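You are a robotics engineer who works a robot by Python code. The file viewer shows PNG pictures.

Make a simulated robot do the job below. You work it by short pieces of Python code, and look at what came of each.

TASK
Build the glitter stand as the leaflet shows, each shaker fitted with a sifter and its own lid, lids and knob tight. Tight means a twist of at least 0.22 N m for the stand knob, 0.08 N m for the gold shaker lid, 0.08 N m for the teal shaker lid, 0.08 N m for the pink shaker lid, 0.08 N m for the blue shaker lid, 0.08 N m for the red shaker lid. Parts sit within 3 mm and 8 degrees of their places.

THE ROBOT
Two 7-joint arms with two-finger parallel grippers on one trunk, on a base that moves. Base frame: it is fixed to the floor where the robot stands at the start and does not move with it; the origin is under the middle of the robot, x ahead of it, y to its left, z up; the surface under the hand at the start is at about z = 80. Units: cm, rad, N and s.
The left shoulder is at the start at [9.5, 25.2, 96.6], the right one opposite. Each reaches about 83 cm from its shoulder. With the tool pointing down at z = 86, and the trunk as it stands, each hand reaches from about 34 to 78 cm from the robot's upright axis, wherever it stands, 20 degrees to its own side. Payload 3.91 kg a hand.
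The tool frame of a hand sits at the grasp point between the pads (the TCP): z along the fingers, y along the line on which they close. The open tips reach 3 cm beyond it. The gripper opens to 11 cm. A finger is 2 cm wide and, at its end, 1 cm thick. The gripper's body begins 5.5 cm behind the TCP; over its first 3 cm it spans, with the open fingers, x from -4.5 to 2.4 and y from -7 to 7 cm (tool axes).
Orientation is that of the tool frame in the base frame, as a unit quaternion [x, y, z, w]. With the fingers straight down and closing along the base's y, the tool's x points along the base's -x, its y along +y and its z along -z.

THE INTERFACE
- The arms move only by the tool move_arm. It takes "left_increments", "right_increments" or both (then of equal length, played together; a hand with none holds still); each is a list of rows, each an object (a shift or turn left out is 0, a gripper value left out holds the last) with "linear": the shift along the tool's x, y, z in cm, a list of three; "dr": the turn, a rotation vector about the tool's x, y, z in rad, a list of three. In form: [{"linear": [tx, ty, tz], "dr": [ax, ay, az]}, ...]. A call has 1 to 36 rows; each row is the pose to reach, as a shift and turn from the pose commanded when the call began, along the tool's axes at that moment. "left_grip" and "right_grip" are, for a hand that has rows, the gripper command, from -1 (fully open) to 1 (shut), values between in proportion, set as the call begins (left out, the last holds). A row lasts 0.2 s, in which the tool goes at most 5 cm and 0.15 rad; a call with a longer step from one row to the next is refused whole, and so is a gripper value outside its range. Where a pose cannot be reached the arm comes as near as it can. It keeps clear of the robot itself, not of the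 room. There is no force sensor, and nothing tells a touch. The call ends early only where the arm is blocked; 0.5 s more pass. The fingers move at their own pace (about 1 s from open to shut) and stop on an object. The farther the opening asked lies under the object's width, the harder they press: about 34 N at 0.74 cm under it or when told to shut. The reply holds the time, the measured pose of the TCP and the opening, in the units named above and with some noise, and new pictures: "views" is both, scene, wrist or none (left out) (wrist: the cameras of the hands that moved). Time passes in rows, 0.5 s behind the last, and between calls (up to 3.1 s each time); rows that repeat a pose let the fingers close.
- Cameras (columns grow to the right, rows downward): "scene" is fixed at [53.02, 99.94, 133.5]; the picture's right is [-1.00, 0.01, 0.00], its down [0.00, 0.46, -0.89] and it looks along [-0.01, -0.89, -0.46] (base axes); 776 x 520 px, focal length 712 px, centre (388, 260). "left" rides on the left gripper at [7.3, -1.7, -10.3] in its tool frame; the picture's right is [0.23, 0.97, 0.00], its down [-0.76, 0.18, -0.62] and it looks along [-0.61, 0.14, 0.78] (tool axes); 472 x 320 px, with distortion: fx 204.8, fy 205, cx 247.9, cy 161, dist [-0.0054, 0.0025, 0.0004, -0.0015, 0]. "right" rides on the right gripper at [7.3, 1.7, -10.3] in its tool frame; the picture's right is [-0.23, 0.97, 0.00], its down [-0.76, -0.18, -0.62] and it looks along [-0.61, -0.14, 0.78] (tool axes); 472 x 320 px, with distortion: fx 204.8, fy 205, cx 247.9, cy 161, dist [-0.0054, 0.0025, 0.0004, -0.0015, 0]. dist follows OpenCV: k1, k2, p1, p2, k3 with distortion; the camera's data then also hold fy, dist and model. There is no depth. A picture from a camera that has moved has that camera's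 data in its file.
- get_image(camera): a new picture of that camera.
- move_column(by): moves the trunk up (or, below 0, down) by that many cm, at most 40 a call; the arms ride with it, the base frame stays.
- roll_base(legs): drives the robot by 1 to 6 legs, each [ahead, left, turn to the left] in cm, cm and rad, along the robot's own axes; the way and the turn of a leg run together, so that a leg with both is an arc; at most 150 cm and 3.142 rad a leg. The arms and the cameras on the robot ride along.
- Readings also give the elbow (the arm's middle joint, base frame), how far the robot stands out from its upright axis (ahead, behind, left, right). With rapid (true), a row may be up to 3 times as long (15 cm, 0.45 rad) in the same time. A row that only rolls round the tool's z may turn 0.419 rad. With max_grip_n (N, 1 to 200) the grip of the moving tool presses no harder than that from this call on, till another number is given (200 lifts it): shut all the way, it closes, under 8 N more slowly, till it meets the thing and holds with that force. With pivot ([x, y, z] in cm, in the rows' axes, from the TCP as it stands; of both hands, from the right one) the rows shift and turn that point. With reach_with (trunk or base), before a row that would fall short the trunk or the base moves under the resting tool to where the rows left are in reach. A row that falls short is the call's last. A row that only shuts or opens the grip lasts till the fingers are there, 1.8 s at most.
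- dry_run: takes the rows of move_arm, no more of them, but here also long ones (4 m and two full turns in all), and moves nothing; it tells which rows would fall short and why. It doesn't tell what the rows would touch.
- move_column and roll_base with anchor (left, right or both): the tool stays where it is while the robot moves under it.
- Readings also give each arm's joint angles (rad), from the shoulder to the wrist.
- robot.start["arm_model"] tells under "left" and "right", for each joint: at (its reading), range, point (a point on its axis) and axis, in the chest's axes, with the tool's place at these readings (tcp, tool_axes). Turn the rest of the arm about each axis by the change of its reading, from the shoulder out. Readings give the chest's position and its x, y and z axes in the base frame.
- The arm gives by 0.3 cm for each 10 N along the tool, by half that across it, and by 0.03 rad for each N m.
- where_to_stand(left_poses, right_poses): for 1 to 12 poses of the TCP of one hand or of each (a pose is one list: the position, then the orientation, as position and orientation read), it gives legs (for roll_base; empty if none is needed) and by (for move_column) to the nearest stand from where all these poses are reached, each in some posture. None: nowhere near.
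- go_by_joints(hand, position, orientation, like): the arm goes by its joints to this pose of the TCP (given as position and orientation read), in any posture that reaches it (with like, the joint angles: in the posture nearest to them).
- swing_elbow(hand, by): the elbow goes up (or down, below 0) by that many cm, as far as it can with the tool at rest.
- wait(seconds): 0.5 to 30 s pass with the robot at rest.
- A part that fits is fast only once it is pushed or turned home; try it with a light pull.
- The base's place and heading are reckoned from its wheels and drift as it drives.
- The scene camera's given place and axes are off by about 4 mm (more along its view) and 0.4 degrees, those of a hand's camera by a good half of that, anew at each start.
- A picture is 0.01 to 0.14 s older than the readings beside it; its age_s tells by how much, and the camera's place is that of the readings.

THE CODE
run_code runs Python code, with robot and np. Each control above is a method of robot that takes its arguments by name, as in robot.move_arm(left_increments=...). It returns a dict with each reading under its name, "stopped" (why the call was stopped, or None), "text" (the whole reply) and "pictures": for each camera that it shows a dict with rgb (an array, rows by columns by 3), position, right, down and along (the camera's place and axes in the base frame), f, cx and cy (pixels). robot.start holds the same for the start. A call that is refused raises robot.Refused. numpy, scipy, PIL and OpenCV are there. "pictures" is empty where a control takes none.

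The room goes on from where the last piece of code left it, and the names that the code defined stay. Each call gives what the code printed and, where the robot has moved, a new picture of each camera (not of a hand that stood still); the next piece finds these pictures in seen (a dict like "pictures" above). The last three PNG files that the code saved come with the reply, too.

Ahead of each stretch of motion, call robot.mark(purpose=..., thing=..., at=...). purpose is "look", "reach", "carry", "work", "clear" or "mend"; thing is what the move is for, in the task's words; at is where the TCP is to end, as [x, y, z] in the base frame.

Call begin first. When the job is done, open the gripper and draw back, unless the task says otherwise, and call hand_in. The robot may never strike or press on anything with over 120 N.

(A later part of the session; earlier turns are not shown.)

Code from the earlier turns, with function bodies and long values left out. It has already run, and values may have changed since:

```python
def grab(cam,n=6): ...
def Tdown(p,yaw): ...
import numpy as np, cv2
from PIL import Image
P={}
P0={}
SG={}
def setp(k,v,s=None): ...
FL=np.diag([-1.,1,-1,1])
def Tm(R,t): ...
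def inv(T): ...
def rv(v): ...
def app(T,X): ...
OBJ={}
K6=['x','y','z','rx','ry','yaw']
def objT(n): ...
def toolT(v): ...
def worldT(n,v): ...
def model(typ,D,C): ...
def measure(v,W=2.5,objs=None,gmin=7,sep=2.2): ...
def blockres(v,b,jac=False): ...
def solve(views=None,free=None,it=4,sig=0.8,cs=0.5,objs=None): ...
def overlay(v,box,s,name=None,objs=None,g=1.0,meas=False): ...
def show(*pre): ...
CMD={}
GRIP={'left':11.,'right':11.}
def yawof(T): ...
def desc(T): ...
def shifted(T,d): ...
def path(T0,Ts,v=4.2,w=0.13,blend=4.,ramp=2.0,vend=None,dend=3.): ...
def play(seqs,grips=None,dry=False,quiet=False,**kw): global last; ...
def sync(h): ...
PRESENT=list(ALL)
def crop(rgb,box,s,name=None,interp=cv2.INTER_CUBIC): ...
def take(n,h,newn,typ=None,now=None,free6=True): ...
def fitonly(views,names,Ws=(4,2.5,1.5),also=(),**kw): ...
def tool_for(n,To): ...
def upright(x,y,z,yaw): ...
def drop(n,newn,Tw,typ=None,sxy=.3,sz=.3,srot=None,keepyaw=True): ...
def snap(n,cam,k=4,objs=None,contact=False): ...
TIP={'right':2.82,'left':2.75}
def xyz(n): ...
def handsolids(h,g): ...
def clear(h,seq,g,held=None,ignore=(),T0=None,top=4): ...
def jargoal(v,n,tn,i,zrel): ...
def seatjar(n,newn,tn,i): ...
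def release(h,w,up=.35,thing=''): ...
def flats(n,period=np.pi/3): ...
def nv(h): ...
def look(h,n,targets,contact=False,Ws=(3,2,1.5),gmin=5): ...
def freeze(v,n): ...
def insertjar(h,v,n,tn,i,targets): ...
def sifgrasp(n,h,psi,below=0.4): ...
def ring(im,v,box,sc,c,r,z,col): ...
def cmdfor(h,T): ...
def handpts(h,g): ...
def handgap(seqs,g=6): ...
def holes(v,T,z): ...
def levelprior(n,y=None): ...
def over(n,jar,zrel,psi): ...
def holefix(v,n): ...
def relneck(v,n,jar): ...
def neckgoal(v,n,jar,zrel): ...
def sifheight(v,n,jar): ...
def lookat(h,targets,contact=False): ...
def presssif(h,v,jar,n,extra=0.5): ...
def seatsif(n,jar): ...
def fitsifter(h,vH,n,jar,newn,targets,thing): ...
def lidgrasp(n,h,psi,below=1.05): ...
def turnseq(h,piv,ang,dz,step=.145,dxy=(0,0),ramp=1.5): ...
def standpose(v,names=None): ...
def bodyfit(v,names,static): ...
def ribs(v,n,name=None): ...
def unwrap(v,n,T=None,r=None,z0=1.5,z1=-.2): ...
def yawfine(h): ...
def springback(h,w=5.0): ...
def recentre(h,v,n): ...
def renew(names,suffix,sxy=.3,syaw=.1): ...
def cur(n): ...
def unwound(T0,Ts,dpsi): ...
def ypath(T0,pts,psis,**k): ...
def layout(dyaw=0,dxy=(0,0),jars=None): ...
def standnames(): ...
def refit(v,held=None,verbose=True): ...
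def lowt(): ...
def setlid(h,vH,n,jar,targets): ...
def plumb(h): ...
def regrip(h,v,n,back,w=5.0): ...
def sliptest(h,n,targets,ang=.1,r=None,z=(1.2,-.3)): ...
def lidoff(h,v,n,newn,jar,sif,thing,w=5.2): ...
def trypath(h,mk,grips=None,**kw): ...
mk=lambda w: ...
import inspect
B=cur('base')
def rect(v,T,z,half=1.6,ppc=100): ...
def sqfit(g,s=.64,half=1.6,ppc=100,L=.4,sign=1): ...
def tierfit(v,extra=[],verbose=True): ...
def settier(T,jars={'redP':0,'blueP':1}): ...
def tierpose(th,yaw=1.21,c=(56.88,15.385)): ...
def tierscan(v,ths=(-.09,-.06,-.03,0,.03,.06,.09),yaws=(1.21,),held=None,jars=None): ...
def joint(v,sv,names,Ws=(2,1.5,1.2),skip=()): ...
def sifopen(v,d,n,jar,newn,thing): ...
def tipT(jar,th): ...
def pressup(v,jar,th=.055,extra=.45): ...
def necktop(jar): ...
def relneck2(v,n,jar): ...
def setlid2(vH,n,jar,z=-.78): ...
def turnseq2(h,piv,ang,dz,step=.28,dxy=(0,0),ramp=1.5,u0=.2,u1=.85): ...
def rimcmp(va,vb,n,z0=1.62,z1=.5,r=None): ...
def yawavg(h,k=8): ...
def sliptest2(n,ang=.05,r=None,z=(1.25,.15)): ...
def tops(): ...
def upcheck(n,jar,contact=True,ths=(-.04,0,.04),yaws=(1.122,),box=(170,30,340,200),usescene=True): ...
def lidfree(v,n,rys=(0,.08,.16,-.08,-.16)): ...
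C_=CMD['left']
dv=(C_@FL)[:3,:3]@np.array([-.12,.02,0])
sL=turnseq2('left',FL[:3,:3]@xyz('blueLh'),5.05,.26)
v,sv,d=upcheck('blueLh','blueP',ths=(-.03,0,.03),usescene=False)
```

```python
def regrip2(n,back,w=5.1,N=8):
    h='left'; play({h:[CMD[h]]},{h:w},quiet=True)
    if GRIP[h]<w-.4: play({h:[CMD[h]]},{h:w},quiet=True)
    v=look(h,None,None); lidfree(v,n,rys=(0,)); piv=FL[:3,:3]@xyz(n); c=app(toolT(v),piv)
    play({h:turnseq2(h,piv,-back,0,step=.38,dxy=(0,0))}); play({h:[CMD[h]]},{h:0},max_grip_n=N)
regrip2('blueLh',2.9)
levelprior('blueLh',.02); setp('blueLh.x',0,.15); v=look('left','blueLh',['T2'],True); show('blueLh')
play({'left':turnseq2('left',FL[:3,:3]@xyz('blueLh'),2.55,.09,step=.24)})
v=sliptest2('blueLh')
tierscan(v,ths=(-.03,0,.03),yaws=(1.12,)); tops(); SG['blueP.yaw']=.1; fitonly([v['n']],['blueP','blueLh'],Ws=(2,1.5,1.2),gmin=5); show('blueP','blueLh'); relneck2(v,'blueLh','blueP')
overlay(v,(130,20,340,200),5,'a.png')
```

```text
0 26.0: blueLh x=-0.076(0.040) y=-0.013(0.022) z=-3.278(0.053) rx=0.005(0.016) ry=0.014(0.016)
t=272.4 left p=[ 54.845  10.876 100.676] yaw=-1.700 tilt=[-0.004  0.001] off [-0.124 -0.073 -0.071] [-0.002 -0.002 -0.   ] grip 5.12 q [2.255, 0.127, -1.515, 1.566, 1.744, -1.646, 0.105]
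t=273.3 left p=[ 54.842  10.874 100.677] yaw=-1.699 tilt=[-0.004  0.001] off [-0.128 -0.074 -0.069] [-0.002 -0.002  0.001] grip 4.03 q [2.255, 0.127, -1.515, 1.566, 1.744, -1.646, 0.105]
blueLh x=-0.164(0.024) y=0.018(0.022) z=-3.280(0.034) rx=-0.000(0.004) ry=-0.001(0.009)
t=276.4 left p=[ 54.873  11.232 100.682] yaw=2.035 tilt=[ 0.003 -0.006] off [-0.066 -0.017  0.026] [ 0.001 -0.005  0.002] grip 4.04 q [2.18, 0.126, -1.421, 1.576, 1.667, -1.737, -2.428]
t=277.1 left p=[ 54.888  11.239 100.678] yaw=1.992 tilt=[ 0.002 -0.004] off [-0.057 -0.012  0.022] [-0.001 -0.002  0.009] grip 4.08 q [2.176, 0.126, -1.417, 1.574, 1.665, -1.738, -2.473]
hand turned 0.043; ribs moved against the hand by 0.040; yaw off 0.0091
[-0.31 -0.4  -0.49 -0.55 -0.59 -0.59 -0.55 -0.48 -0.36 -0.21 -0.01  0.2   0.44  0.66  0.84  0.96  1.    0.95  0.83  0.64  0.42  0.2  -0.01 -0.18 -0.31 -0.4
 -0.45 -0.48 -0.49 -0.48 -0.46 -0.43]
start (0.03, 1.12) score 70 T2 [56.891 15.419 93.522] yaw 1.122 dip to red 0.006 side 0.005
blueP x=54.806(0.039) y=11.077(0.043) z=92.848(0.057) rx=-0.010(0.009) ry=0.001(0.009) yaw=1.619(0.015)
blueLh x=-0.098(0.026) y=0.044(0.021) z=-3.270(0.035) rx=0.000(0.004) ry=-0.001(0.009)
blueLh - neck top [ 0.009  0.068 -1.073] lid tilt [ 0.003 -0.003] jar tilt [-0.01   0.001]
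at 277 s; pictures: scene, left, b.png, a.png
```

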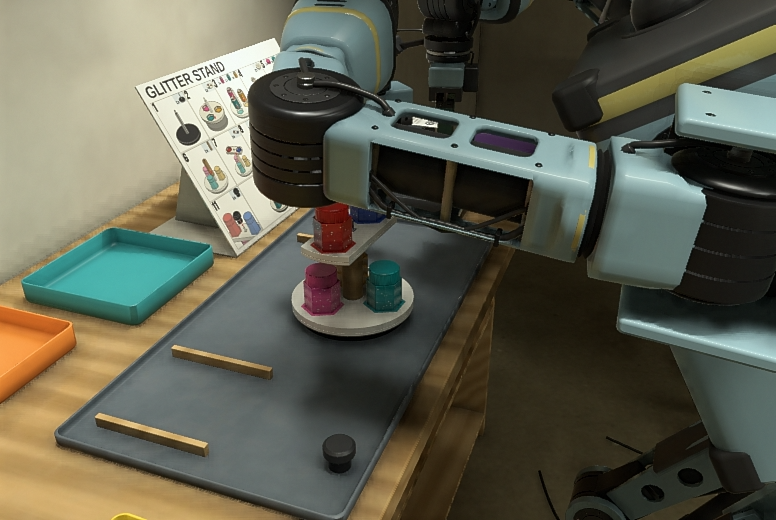

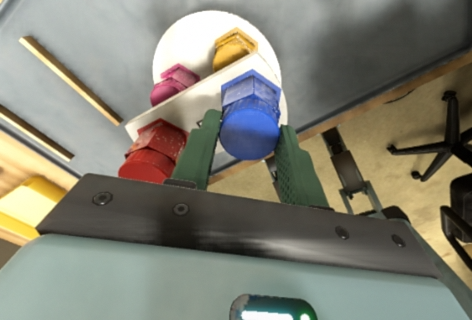

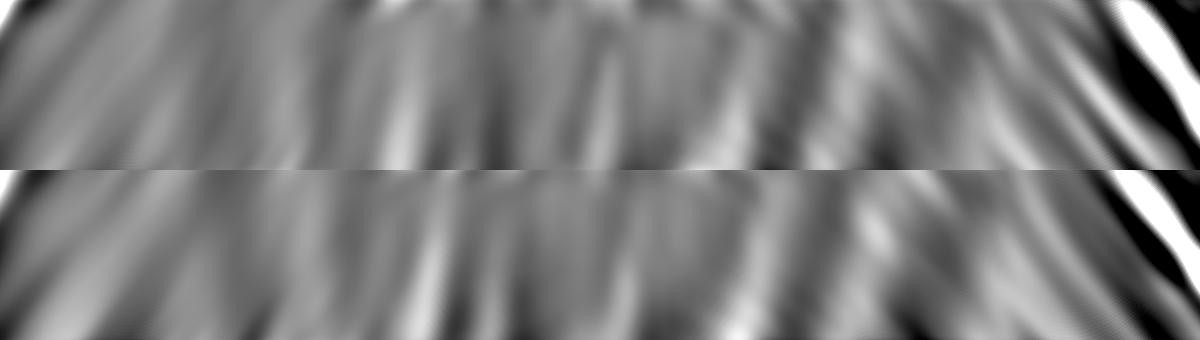

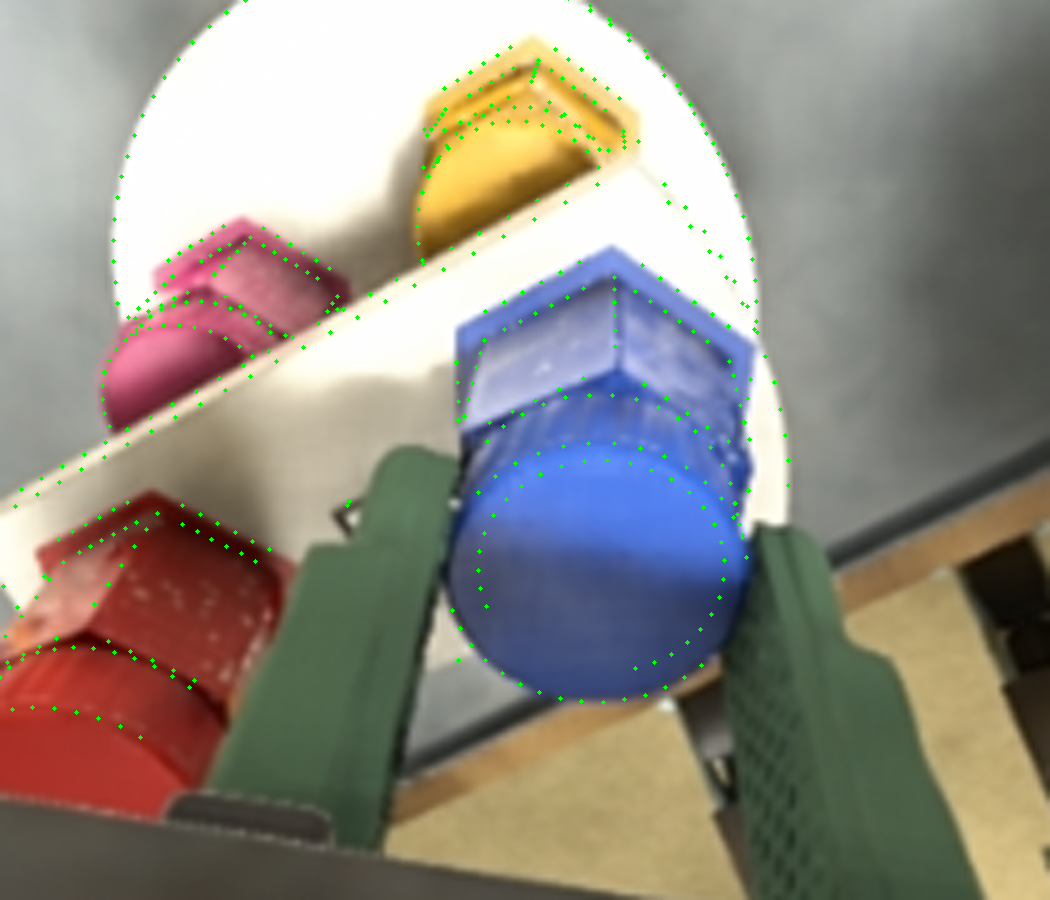

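```python
C_=CMD['left']; c=np.array([56.89,15.39,0]); lc=app(C_,FL[:3,:3]@xyz('blueLh'))
def swing(T,a,own):
    R=rv([0,0,own]); T=Tm(R,lc-R@lc)@T; R=rv([0,0,a]); return Tm(R,c-R@c)@T
robot.mark(purpose='work',thing='upper tier (set square on the post)',at=swing(C_,.08,.03)[:3,3].round(1).tolist())
play({'left':[swing(C_,.02,.025),swing(C_,.055,.03),swing(C_,.08,.03)]})
v=look('left','blueLh',[],True); tierscan(v,ths=(-.02,.02),yaws=(1.17,1.2)); tops()
overlay(v,(130,20,340,200),5,'a.png')
```

```text
t=278.0 left p=[ 55.014  10.98  100.594] yaw=2.089 tilt=[ 0.004 -0.002] off [-0.265 -0.128 -0.062] [ 0.001 -0.001 -0.004] grip 4.08 q [2.176, 0.122, -1.417, 1.56, 1.665, -1.74, -2.384]
start (0.02, 1.17) score 70 T2 [56.904 15.407 93.503] yaw 1.171 dip to red 0.004 side 0.011
at 278 s; pictures: scene, left, a.png
```

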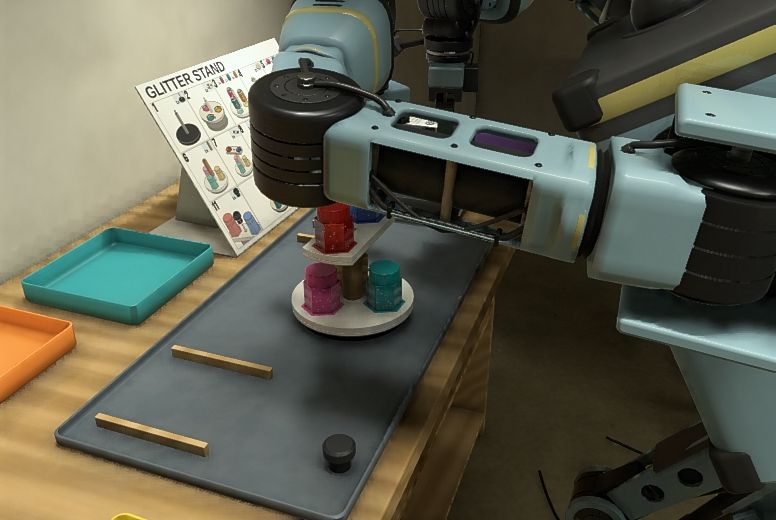

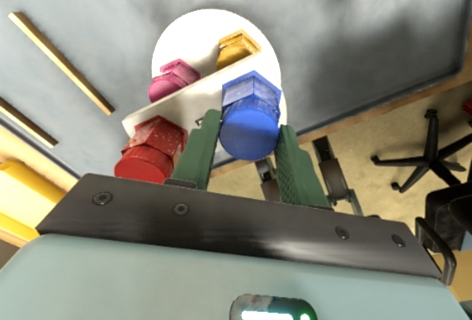

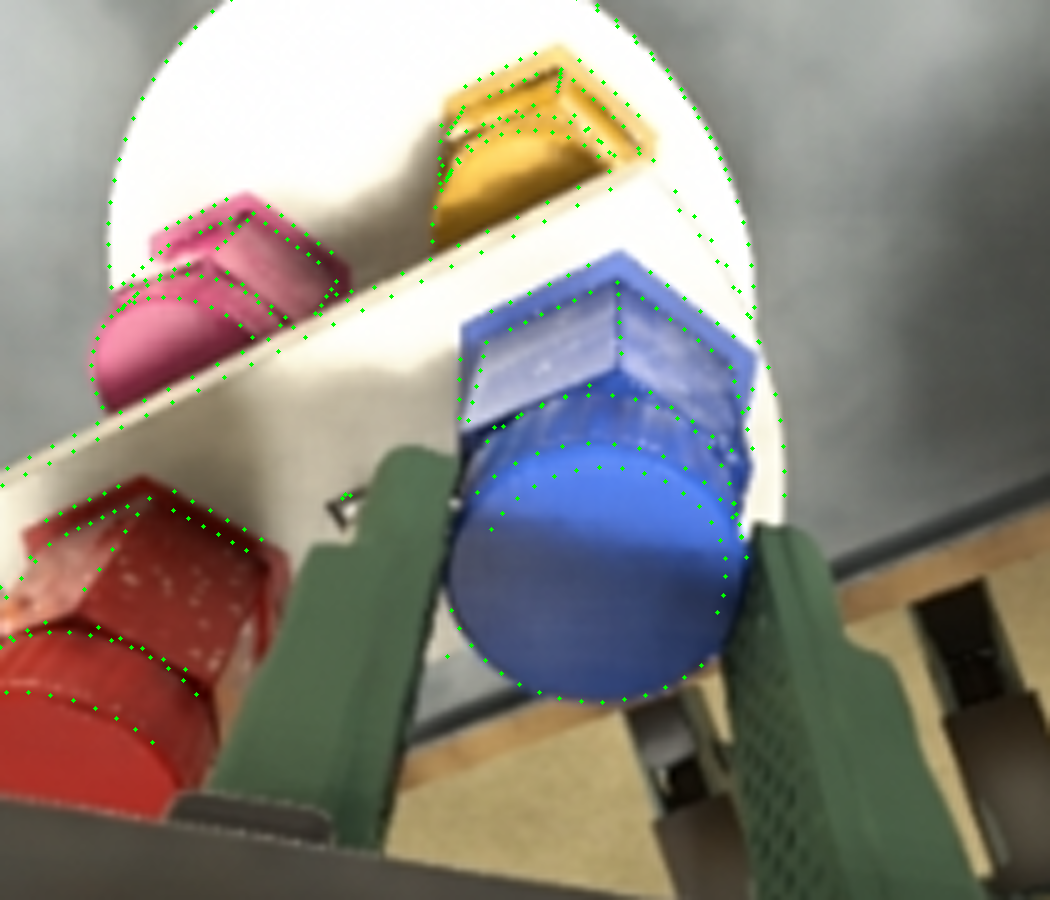

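```python
T=worldT('blueLh',v); drop('blueLh','blueLP',T,sxy=.08,sz=.06,srot=.015); PRESENT.remove('sifB'); OBJ['blueP']['typ']='jarl'
settier(upright(56.895,15.395,93.49,1.171)); tops()
tp=cur('tealP'); print(xyz(tp),P[tp+'.yaw'])
def tilted(p,psi,tilt):
    T=Tdown([0,0,0],psi); R=rv(-tilt*T[:3,1])@T[:3,:3]; return Tm(R,p)
psiT=P[tp+'.yaw']-np.pi/3-np.pi/2; til=.62
R_=tilted([0,0,0],psiT,til); zt=R_[:3,2]; print(zt,R_[:3,0])
tip=xyz(tp)+[0,0,1.95]+.45*np.array([np.cos(psiT),np.sin(psiT),0]); gT=tilted(tip-TIP['right']*zt,psiT,til); gTc=cmdfor('right',gT)
pre=shifted(gTc,-6.0*zt)
C_=CMD['right']
sR=path(C_,[tilted([43.5,3,99],-2.0,.15),tilted([45.5,12,95.5],-.8,.42),pre,gTc],blend=[4,4,2],v=3,w=.143,vend=1.0,dend=2.5)
print(len(sR),clear('right',sR,5.9,top=5))
r=play({'right':sR},dry=True); print(r['text'] if isinstance(r,dict) else r)
psiK=-2.65; gK=cmdfor('left',Tdown(xyz('knob')+[0,0,1.5+TIP['left']],psiK)); C_=CMD['left']; p0=C_[:3,3]; y0=yawof(C_)-2*np.pi
sL=ypath(C_,[p0+[0,0,3.2],np.array([57,25,103.6]),gK[:3,3]+[0,0,5],gK[:3,3]],[y0,y0+.08,y0+.75,psiK,psiK],blend=[1.2,4,2.5],v=3.6,w=.143,vend=1.0,dend=2.5)
print(len(sL),clear('left',sL,5.2,top=4),handgap({'left':sL,'right':sR}))
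r=play({'left':sL},dry=True); print(r['text'] if isinstance(r,dict) else r)
print('gap at work',[handgap({'left':[Tdown([56.9,15.4,97.9],y)],'right':[gT]}) for y in(-1.24,-1.6,-2,-2.4,-2.7)])
```

```text
[52.557 17.435 82.823] 2.6277729297882035
[ 0.581  0.006 -0.814] [-0.814 -0.008 -0.581]
29 [(0.69, 'T1_b', 'tip', 28), (0.82, 'tealP_b', 'fing', 28), (0.88, 'tealLP_b', 'tip', 28), (1.44, 'T2', 'rail', 28), (1.77, 'SPC', 'tip', 28)]
every row is in reach
18 [(0.24, 'blueLP', 'tip', 0), (0.62, 'blueP', 'tip', 0), (0.89, 'knob', 'tip', 17), (1.21, 'redLP', 'tip', 6)] 6.3
every row is in reach
gap at work [np.float64(2.5), np.float64(2.5), np.float64(2.5), np.float64(3.2), np.float64(4.1)]
at 278 s; pictures: scene
```

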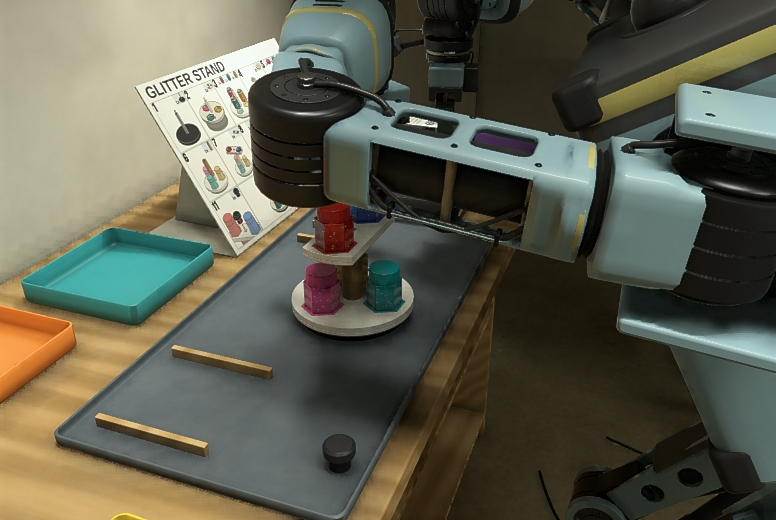

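```python
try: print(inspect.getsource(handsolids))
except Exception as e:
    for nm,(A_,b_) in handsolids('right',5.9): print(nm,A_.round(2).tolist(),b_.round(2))
til=.8; zt=tilted([0,0,0],psiT,til)[:3,2]
tip=xyz(tp)+[0,0,2.15]+.6*np.array([np.cos(psiT),np.sin(psiT),0]); gT=tilted(tip-TIP['right']*zt,psiT,til); gTc=cmdfor('right',gT); pre=shifted(gTc,-6.0*zt)
C_=CMD['right']
sR=path(C_,[tilted([43,3,99],-2.0,.2),tilted([44,12,95],-.8,.55),pre,gTc],blend=[4,4,2],v=3,w=.143,vend=1.0,dend=2.5)
print(len(sR),clear('right',sR,5.9,top=6)); print('camera',app(gT,[7.3,1.7,-10.3]).round(1))
r=play({'right':sR},dry=True); print(r['text'] if isinstance(r,dict) else r)
print('gap at work',[handgap({'left':[Tdown([56.9,15.4,97.9],y)],'right':[gT]}) for y in(-1.24,-1.6,-2,-2.4,-2.7)],handgap({'left':sL,'right':sR}))
```

```text
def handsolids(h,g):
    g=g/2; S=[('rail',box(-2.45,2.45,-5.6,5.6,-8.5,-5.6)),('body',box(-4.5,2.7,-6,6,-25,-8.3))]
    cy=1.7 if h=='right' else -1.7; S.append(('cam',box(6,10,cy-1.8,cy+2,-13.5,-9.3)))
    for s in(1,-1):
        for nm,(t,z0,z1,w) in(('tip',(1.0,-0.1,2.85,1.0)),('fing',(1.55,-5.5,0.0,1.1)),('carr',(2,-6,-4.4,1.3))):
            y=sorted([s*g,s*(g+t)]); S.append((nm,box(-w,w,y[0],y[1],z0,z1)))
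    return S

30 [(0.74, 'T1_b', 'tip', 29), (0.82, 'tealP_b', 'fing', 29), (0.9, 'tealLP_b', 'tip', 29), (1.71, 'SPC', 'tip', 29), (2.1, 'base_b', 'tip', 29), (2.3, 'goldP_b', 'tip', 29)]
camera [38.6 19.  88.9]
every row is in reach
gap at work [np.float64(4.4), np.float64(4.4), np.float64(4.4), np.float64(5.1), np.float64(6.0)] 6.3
at 278 s; pictures: scene
```

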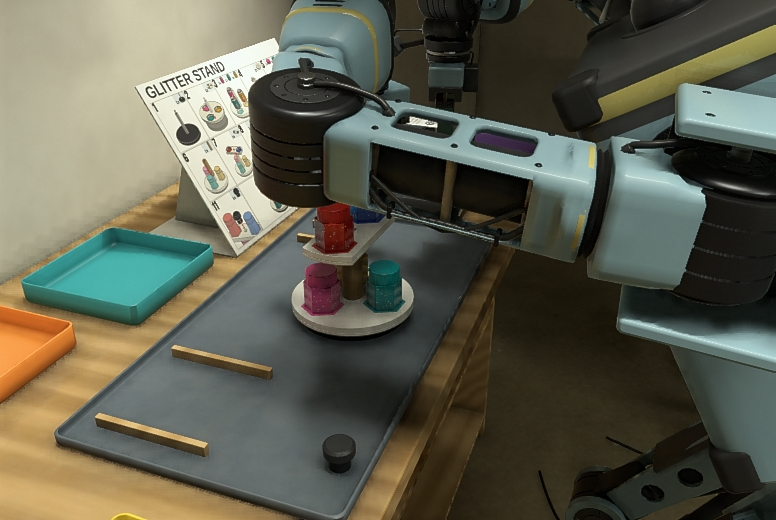

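```python
robot.mark(purpose='clear',thing='blue shaker lid',at=(CMD['left'][:3,3]+[0,0,3]).round(1).tolist())
play({'left':[CMD['left']]},{'left':5.3}); assert GRIP['left']>4.9
C_=CMD['left']; p0=C_[:3,3]; y0=yawof(C_)-2*np.pi
sL=ypath(C_,[p0+[-.1,-.05,3.3],np.array([57,25,103.8]),gK[:3,3]+[0,0,5],gK[:3,3]],[y0,y0+.08,y0+.75,psiK,psiK],blend=[1.2,4,2.5],v=2.4,w=.143,vend=.8,dend=2.5)
print(len(sL),clear('left',sL,5.3,top=4),handgap({'left':sL,'right':sR}))
robot.mark(purpose='reach',thing='stand knob (left); teal shaker, to steady the stand (right)',at=gK[:3,3].round(1).tolist())
play({'left':sL,'right':sR})
vL=look('left',None,None); fitonly([vL['n']],['knob'],Ws=(2.5,1.5,1.2),gmin=4); show('knob'); print(desc(inv(toolT(vL)@FL)@objT('knob')))
overlay(vL,(170,50,330,200),6,'a.png',g=.7)
vR=look('right',None,None); print('teal in the hand',app(inv(toolT(vR)),xyz(tp)+[0,0,3]).round(2))
overlay(vR,(100,0,400,220),4,'b.png')
sv=snap(nv('scene'),'scene'); overlay(sv,(280,160,460,350),5,'c.png')
```

```text
t=278.6 left p=[ 55.027  10.993 100.608] yaw=2.089 tilt=[ 0.003 -0.002] off [-0.252 -0.116 -0.048] [ 0.    -0.001 -0.005] grip 5.29 q [2.176, 0.124, -1.417, 1.562, 1.663, -1.738, -2.384]
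24 [(0.29, 'blueLP', 'tip', 0), (0.68, 'blueP', 'tip', 0), (0.94, 'knob', 'tip', 23), (1.39, 'redLP', 'tip', 8)] 6.0
t=284.9 left p=[57.222 45.25  85.17 ] yaw=-2.655 tilt=[-0.003 -0.003] off [-0.158  0.044  0.033] [-0.003 -0.003 -0.005] grip 5.29 q [1.934, 1.223, -1.662, 2.327, 1.379, -1.438, -1.182]
t=284.9 right p=[51.006 17.305 86.911] yaw=0.009 tilt=[ 0.009 -0.715] off [-0.122 -0.146 -0.061] [0.002 0.003 0.001] grip 5.93 q [2.384, 0.07, -2.204, 2.288, -2.553, 1.272, -0.934]
knob x=57.434(0.040) y=45.206(0.046)
p=[-0.129  0.06  -4.339] yaw=-0.487 tilt=[0.004 0.001]
teal in the hand [-0.11 -0.04  1.79]
at 285 s; pictures: scene, right, left, a.png, b.png, c.png
```

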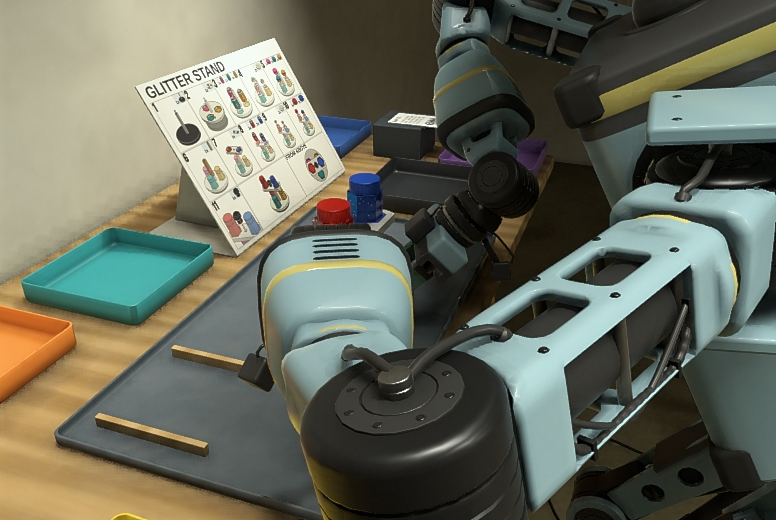

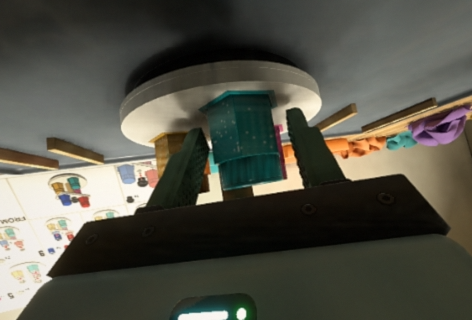

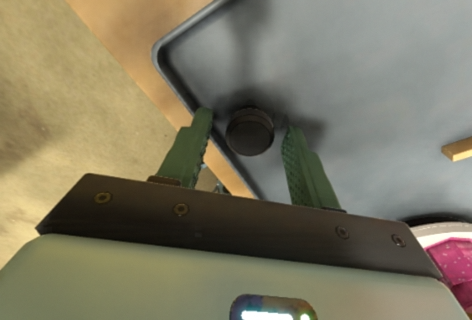

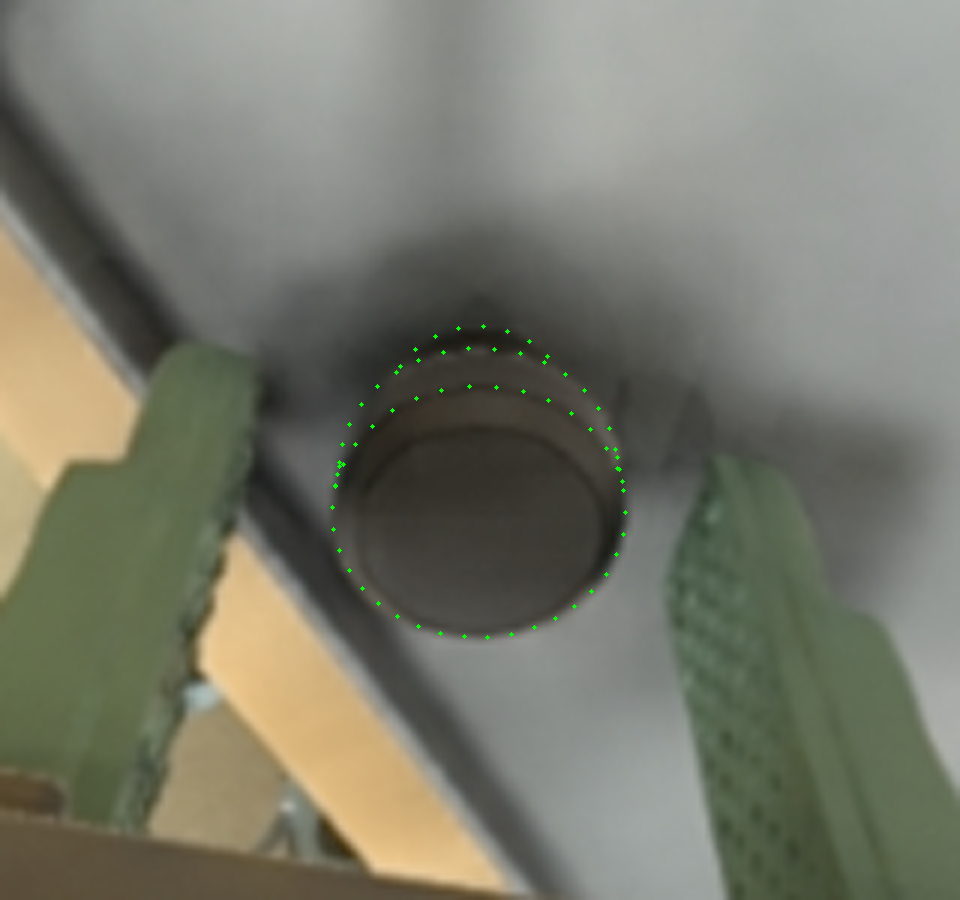

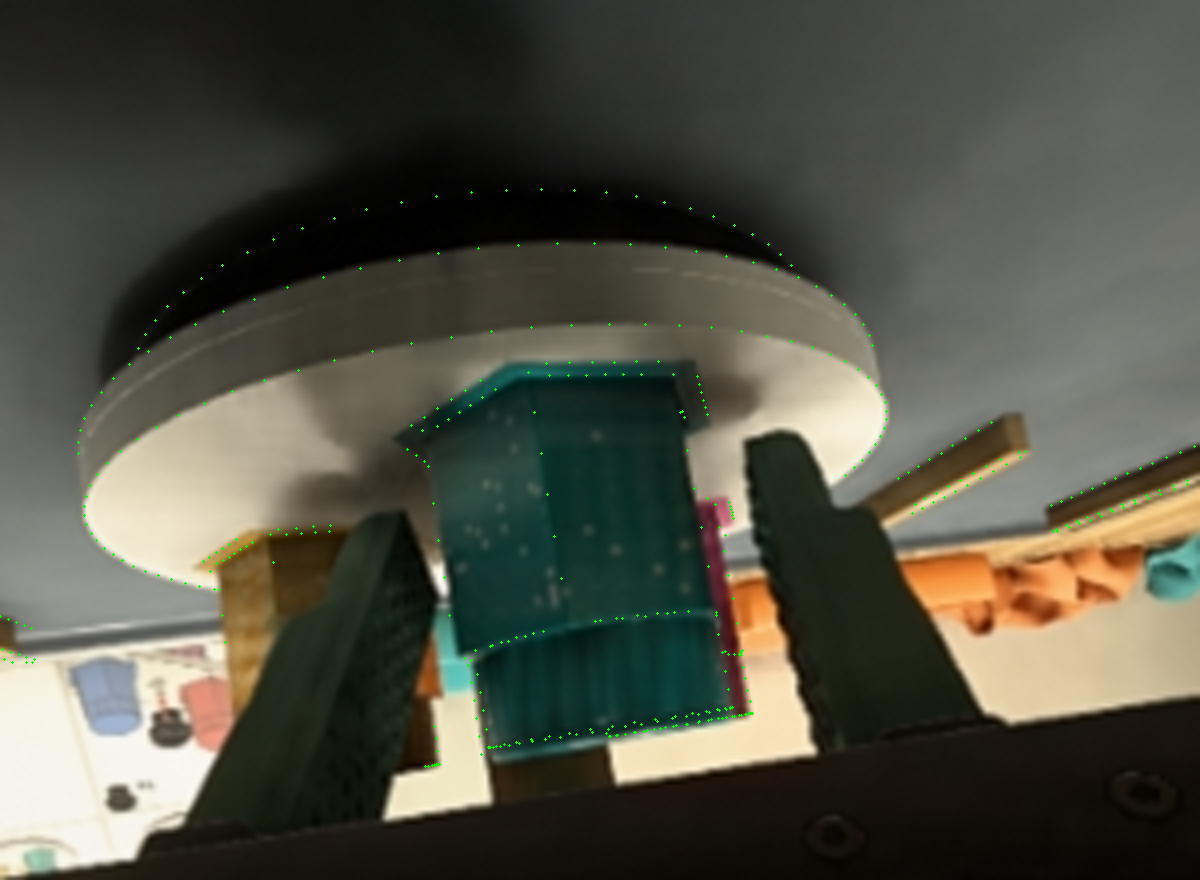

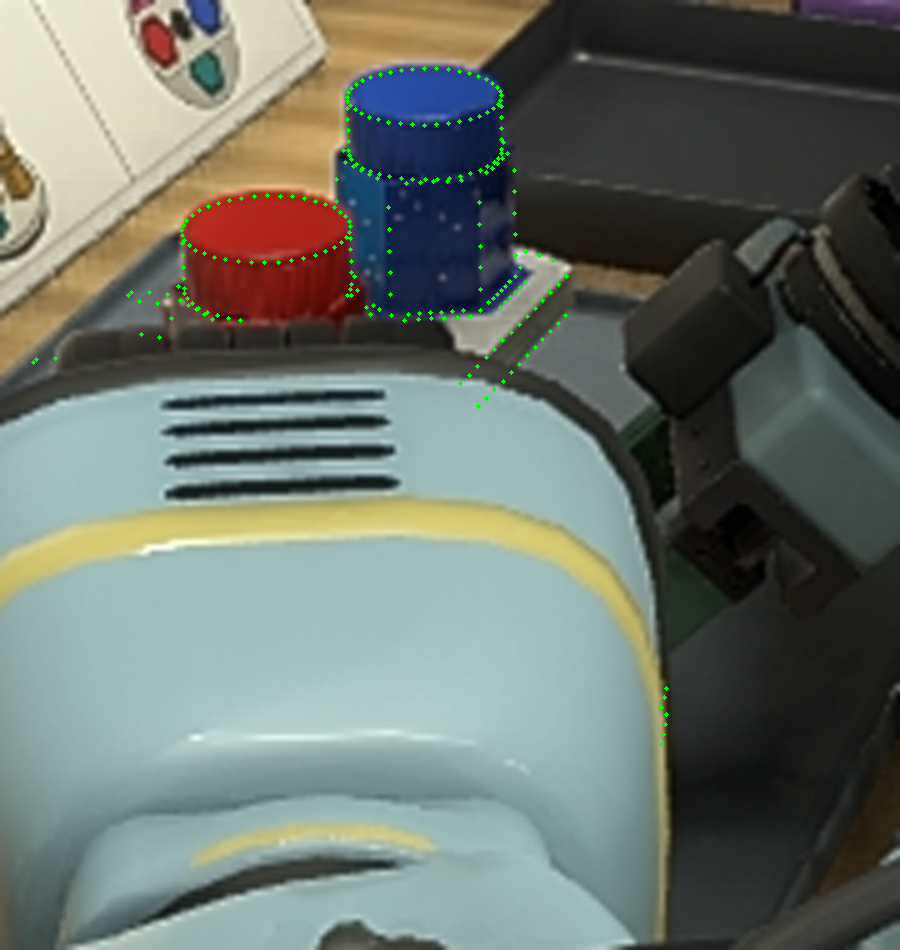

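```python
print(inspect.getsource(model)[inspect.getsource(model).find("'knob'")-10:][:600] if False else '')
C_=CMD['left']; dv=(C_@FL)[:3,:3]@np.array([-.12,.04,0])
play({'left':[shifted(C_,dv)],'right':[CMD['right']]},{'left':0,'right':0},max_grip_n=16)
take('knob','left','knobh',now=shifted(toolT(vL),dv)); levelprior('knobh',0.02)
v=look('left','knobh',[],True,gmin=3); show('knobh'); v['img']=grab('left',12)['f32']; vK0=v
overlay(v,(205,90,295,170),11,'a.png',g=.6)
vR=look('right',None,None,True); overlay(vR,(100,0,400,220),4,'b.png')
# the knob's top circle
T=worldT('knobh',v); g=rect(v,T,2.96,half=2.2); Image.fromarray(np.clip(g*4,0,255).astype(np.uint8)).resize((880,880)).save('c.png')
```

```text
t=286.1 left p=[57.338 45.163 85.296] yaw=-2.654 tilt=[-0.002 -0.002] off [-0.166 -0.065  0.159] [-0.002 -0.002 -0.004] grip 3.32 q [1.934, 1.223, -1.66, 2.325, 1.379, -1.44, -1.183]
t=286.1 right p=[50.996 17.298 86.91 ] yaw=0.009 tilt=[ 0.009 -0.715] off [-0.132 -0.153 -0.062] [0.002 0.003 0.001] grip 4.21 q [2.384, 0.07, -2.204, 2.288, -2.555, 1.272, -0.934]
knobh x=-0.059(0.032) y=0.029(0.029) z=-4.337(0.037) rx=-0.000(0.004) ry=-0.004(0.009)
at 286 s; pictures: scene, right, left, a.png, b.png, c.png
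```

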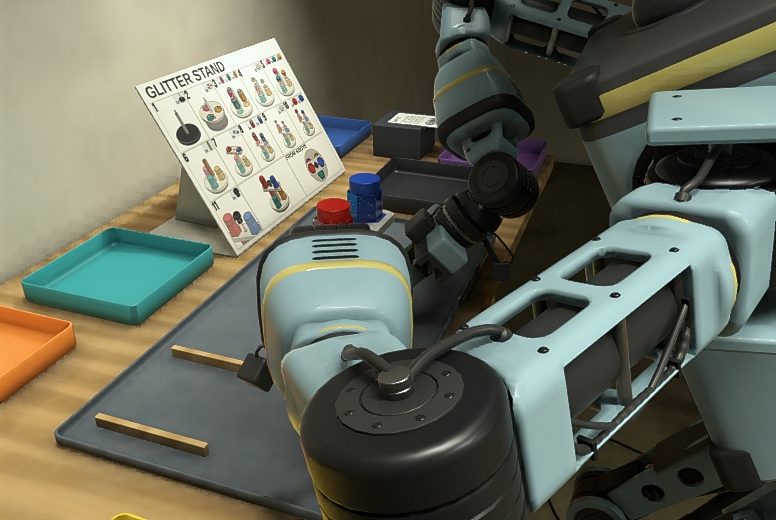

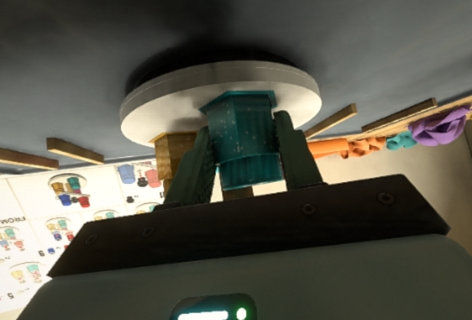

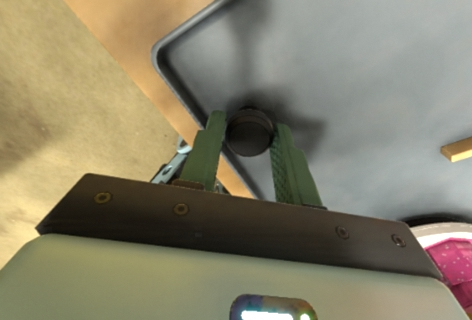

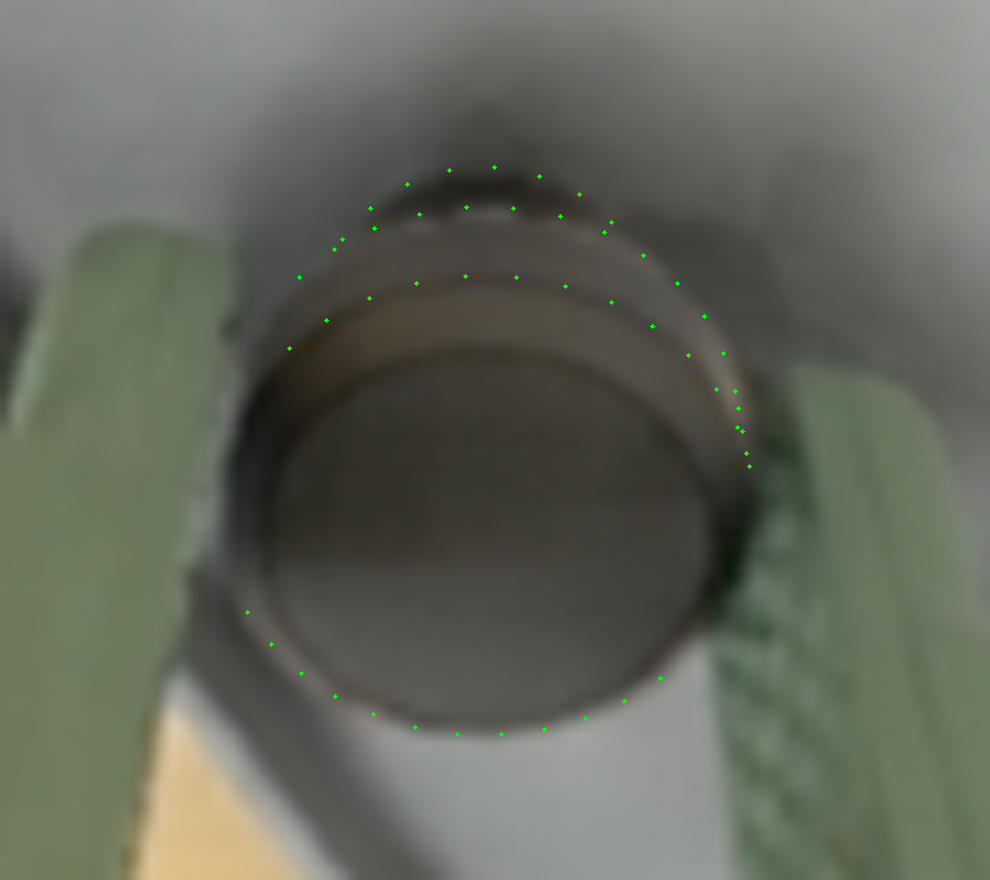

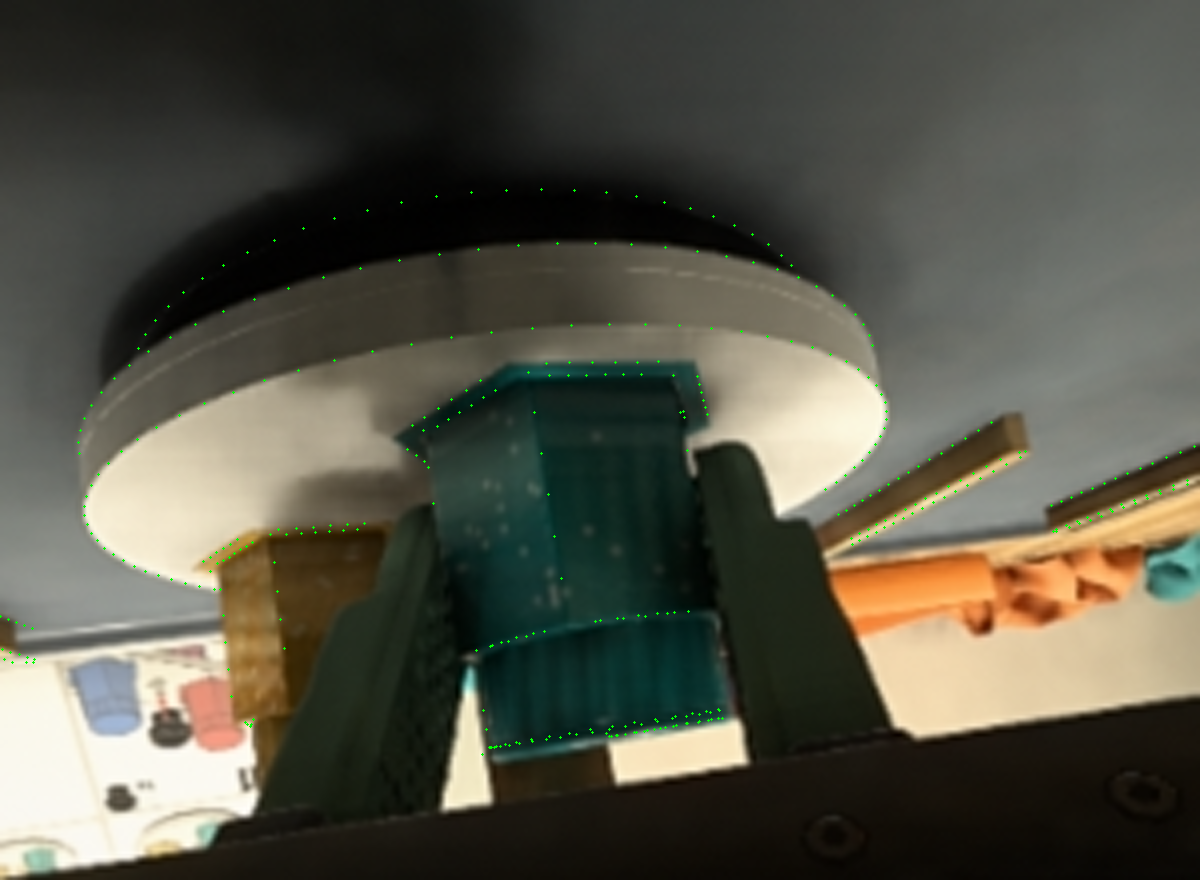

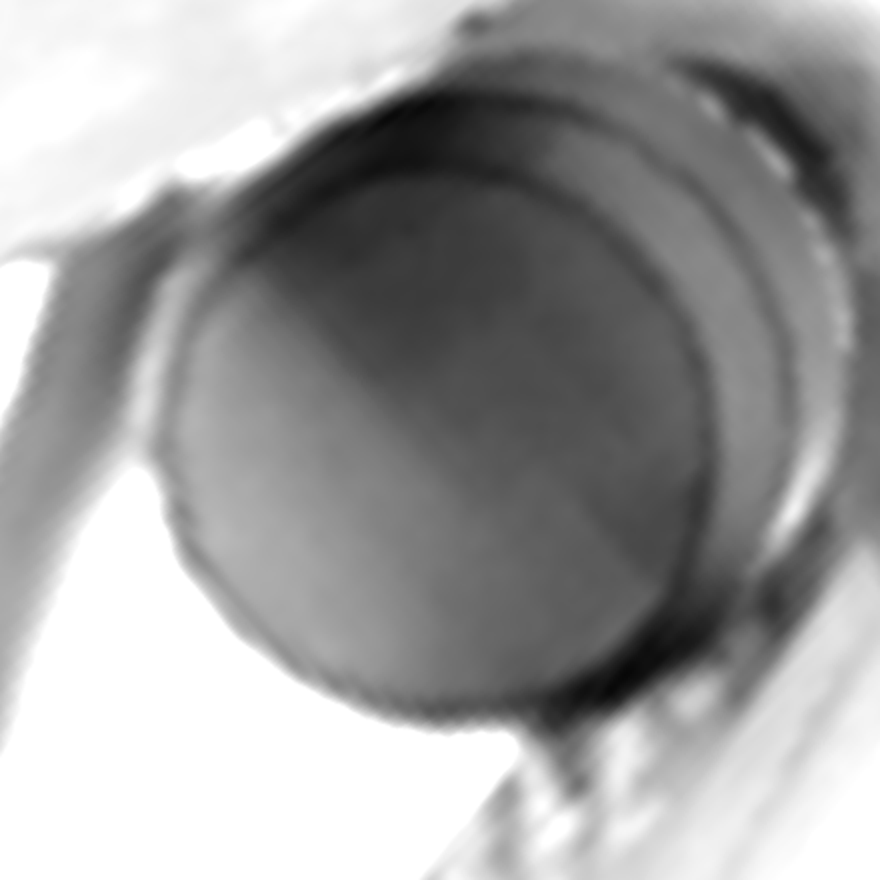

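```python
for w in(3.32,4.0):
    print(w,[(round(a,2),clear('left',[Tdown([56.9,15.39,97.8],1.171-np.pi+a)],w,T0=Tdown([56.9,15.39,97.8],1.171-np.pi+a),ignore=('T2','base_b','SPC'),top=1)[0][:3]) for a in(-.8,-.72,-.65,.65,.72,.8)])
psi0=1.171-np.pi+.68
hov=cmdfor('left',tool_for('knobh',upright(56.9,15.39,xyz(B)[2]+P['b.hs']+.45,psi0+P['knobh.yaw']))); print(desc(hov))
C_=CMD['left']
sL=path(C_,[shifted(C_,[0,0,4]),Tdown([57.2,28,105],psi0-.4),shifted(hov,[0,.5,5.4]),shifted(hov,[0,0,3]),hov],blend=[3,4,1.3,1],v=3.2,w=.14,ramp=2.5,vend=.9,dend=2.5)
print(len(sL),clear('left',sL[1:],3.32,held='knobh',top=5))
c=np.array([56.9,15.38,0]); CR=CMD['right']; jc=xyz(tp)+(CR[:3,3]-toolT(vR)[:3,3])
def swingR(a,own):
    R=rv([0,0,own]); T=Tm(R,jc-R@jc)@CR; R=rv([0,0,a]); return Tm(R,c-R@c)@T
sR=[swingR(.078*u,.015*min(1,2*u)) for u in(.15,.4,.65,.88,1)]
print(handgap({'left':sL,'right':sR}))
r=play({'left':sL,'right':sR},dry=True); print(r['text'] if isinstance(r,dict) else r)
```

```text
3.32 [(-0.8, (0.2, 'blueLP', 'fing')), (-0.72, (0.45, 'blueLP', 'fing')), (-0.65, (0.66, 'redLP', 'fing')), (0.65, (0.66, 'blueLP', 'fing')), (0.72, (0.44, 'blueLP', 'fing')), (0.8, (0.21, 'blueLP', 'fing'))]
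4.0 [(-0.8, (0.18, 'redLP', 'fing')), (-0.72, (0.45, 'blueLP', 'fing')), (-0.65, (0.66, 'redLP', 'fing')), (0.65, (0.66, 'blueLP', 'fing')), (0.72, (0.44, 'blueLP', 'fing')), (0.8, (0.18, 'blueLP', 'fing'))]
p=[56.993 15.309 99.511] yaw=-1.291 tilt=[0.004 0.001]
19 [(0.45, 'base_b', 'held', 17), (0.57, 'blueP', 'tip', 17), (0.62, 'blueLP', 'tip', 17), (0.68, 'redP', 'held', 15), (0.78, 'redLP', 'tip', 14)]
4.6
every row is in reach
at 286 s; pictures: scene
```

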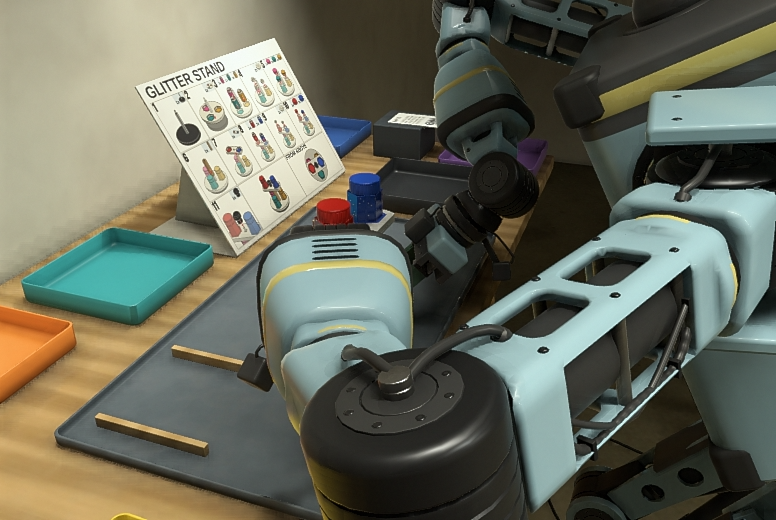

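```python
sL=path(C_,[shifted(C_,[0,0,4]),Tdown([57.2,28,105],psi0-.4),shifted(hov,[0,.3,5.6]),shifted(hov,[0,0,3]),hov],blend=[3,4,1.3,1],v=3.2,w=.14,ramp=2.5,vend=1.0,dend=6)
print(len(sL),clear('left',sL[1:],3.32,held='knobh',top=4))
robot.mark(purpose='carry',thing='stand knob',at=(hov[:3,3]-[0,0,1.3]).round(1).tolist())
play({'left':sL,'right':sR})
vR=look('right',None,None,True); refit(vR,verbose=False); show('v'+vR['n'],cur('T1'),tp); overlay(vR,(100,0,400,220),4,'b.png')
vH=look('left','knobh',[],gmin=3); tierscan(vH,ths=(0,),yaws=(1.171,)); tops()
fitonly([vH['n']],['knobh','T2','redP','blueP'],Ws=(2,1.5,1.2),gmin=4); show('knobh','T2'); print(desc(worldT('knobh',vH)))
overlay(vH,(180,50,330,190),7,'a.png',g=.7)
```

```text
21 [(0.45, 'base_b', 'held', 19), (0.57, 'blueP', 'tip', 19), (0.62, 'blueLP', 'tip', 19), (0.68, 'redP', 'held', 17)]
t=290.6 left p=[56.842 15.308 99.432] yaw=-1.292 tilt=[0.007 0.007] off [-0.151 -0.002 -0.079] [ 0.003  0.006 -0.001] grip 3.24 q [2.258, 0.265, -1.573, 1.674, 1.758, -1.604, 0.473]
t=290.6 right p=[50.975 17.051 87.017] yaw=0.102 tilt=[ 0.082 -0.713] off [-0.011  0.076  0.045] [0.006 0.    0.006] grip 4.16 q [2.395, 0.117, -2.239, 2.309, -2.637, 1.19, -0.983]
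vR236 t0=-0.007(0.028) r0=-0.000(0.001) t1=0.023(0.030) r1=-0.001(0.001) t2=0.006(0.032) r2=0.000(0.001)
T1_b x=56.765(0.045) y=15.337(0.029) z=83.540(0.016) yaw=2.724(0.004)
tealP_b x=52.396(0.057) y=17.234(0.041) z=82.818(0.021) yaw=2.671(0.034)
start (0, 1.171) score 47 T2 [56.852 15.372 93.459] yaw 1.197 dip to red 0.005 side 0.001
knobh x=-0.047(0.030) y=0.000(0.024) z=-4.348(0.036) rx=0.000(0.004) ry=-0.002(0.008)
T2 x=56.834(0.016) y=15.385(0.015) z=93.444(0.043) rx=-0.006(0.010) ry=-0.001(0.011) yaw=1.197(0.003)
p=[56.761 15.408 95.11 ] yaw=-1.779 tilt=[-0.004 -0.006]
at 291 s; pictures: scene, right, left, b.png, a.png
```

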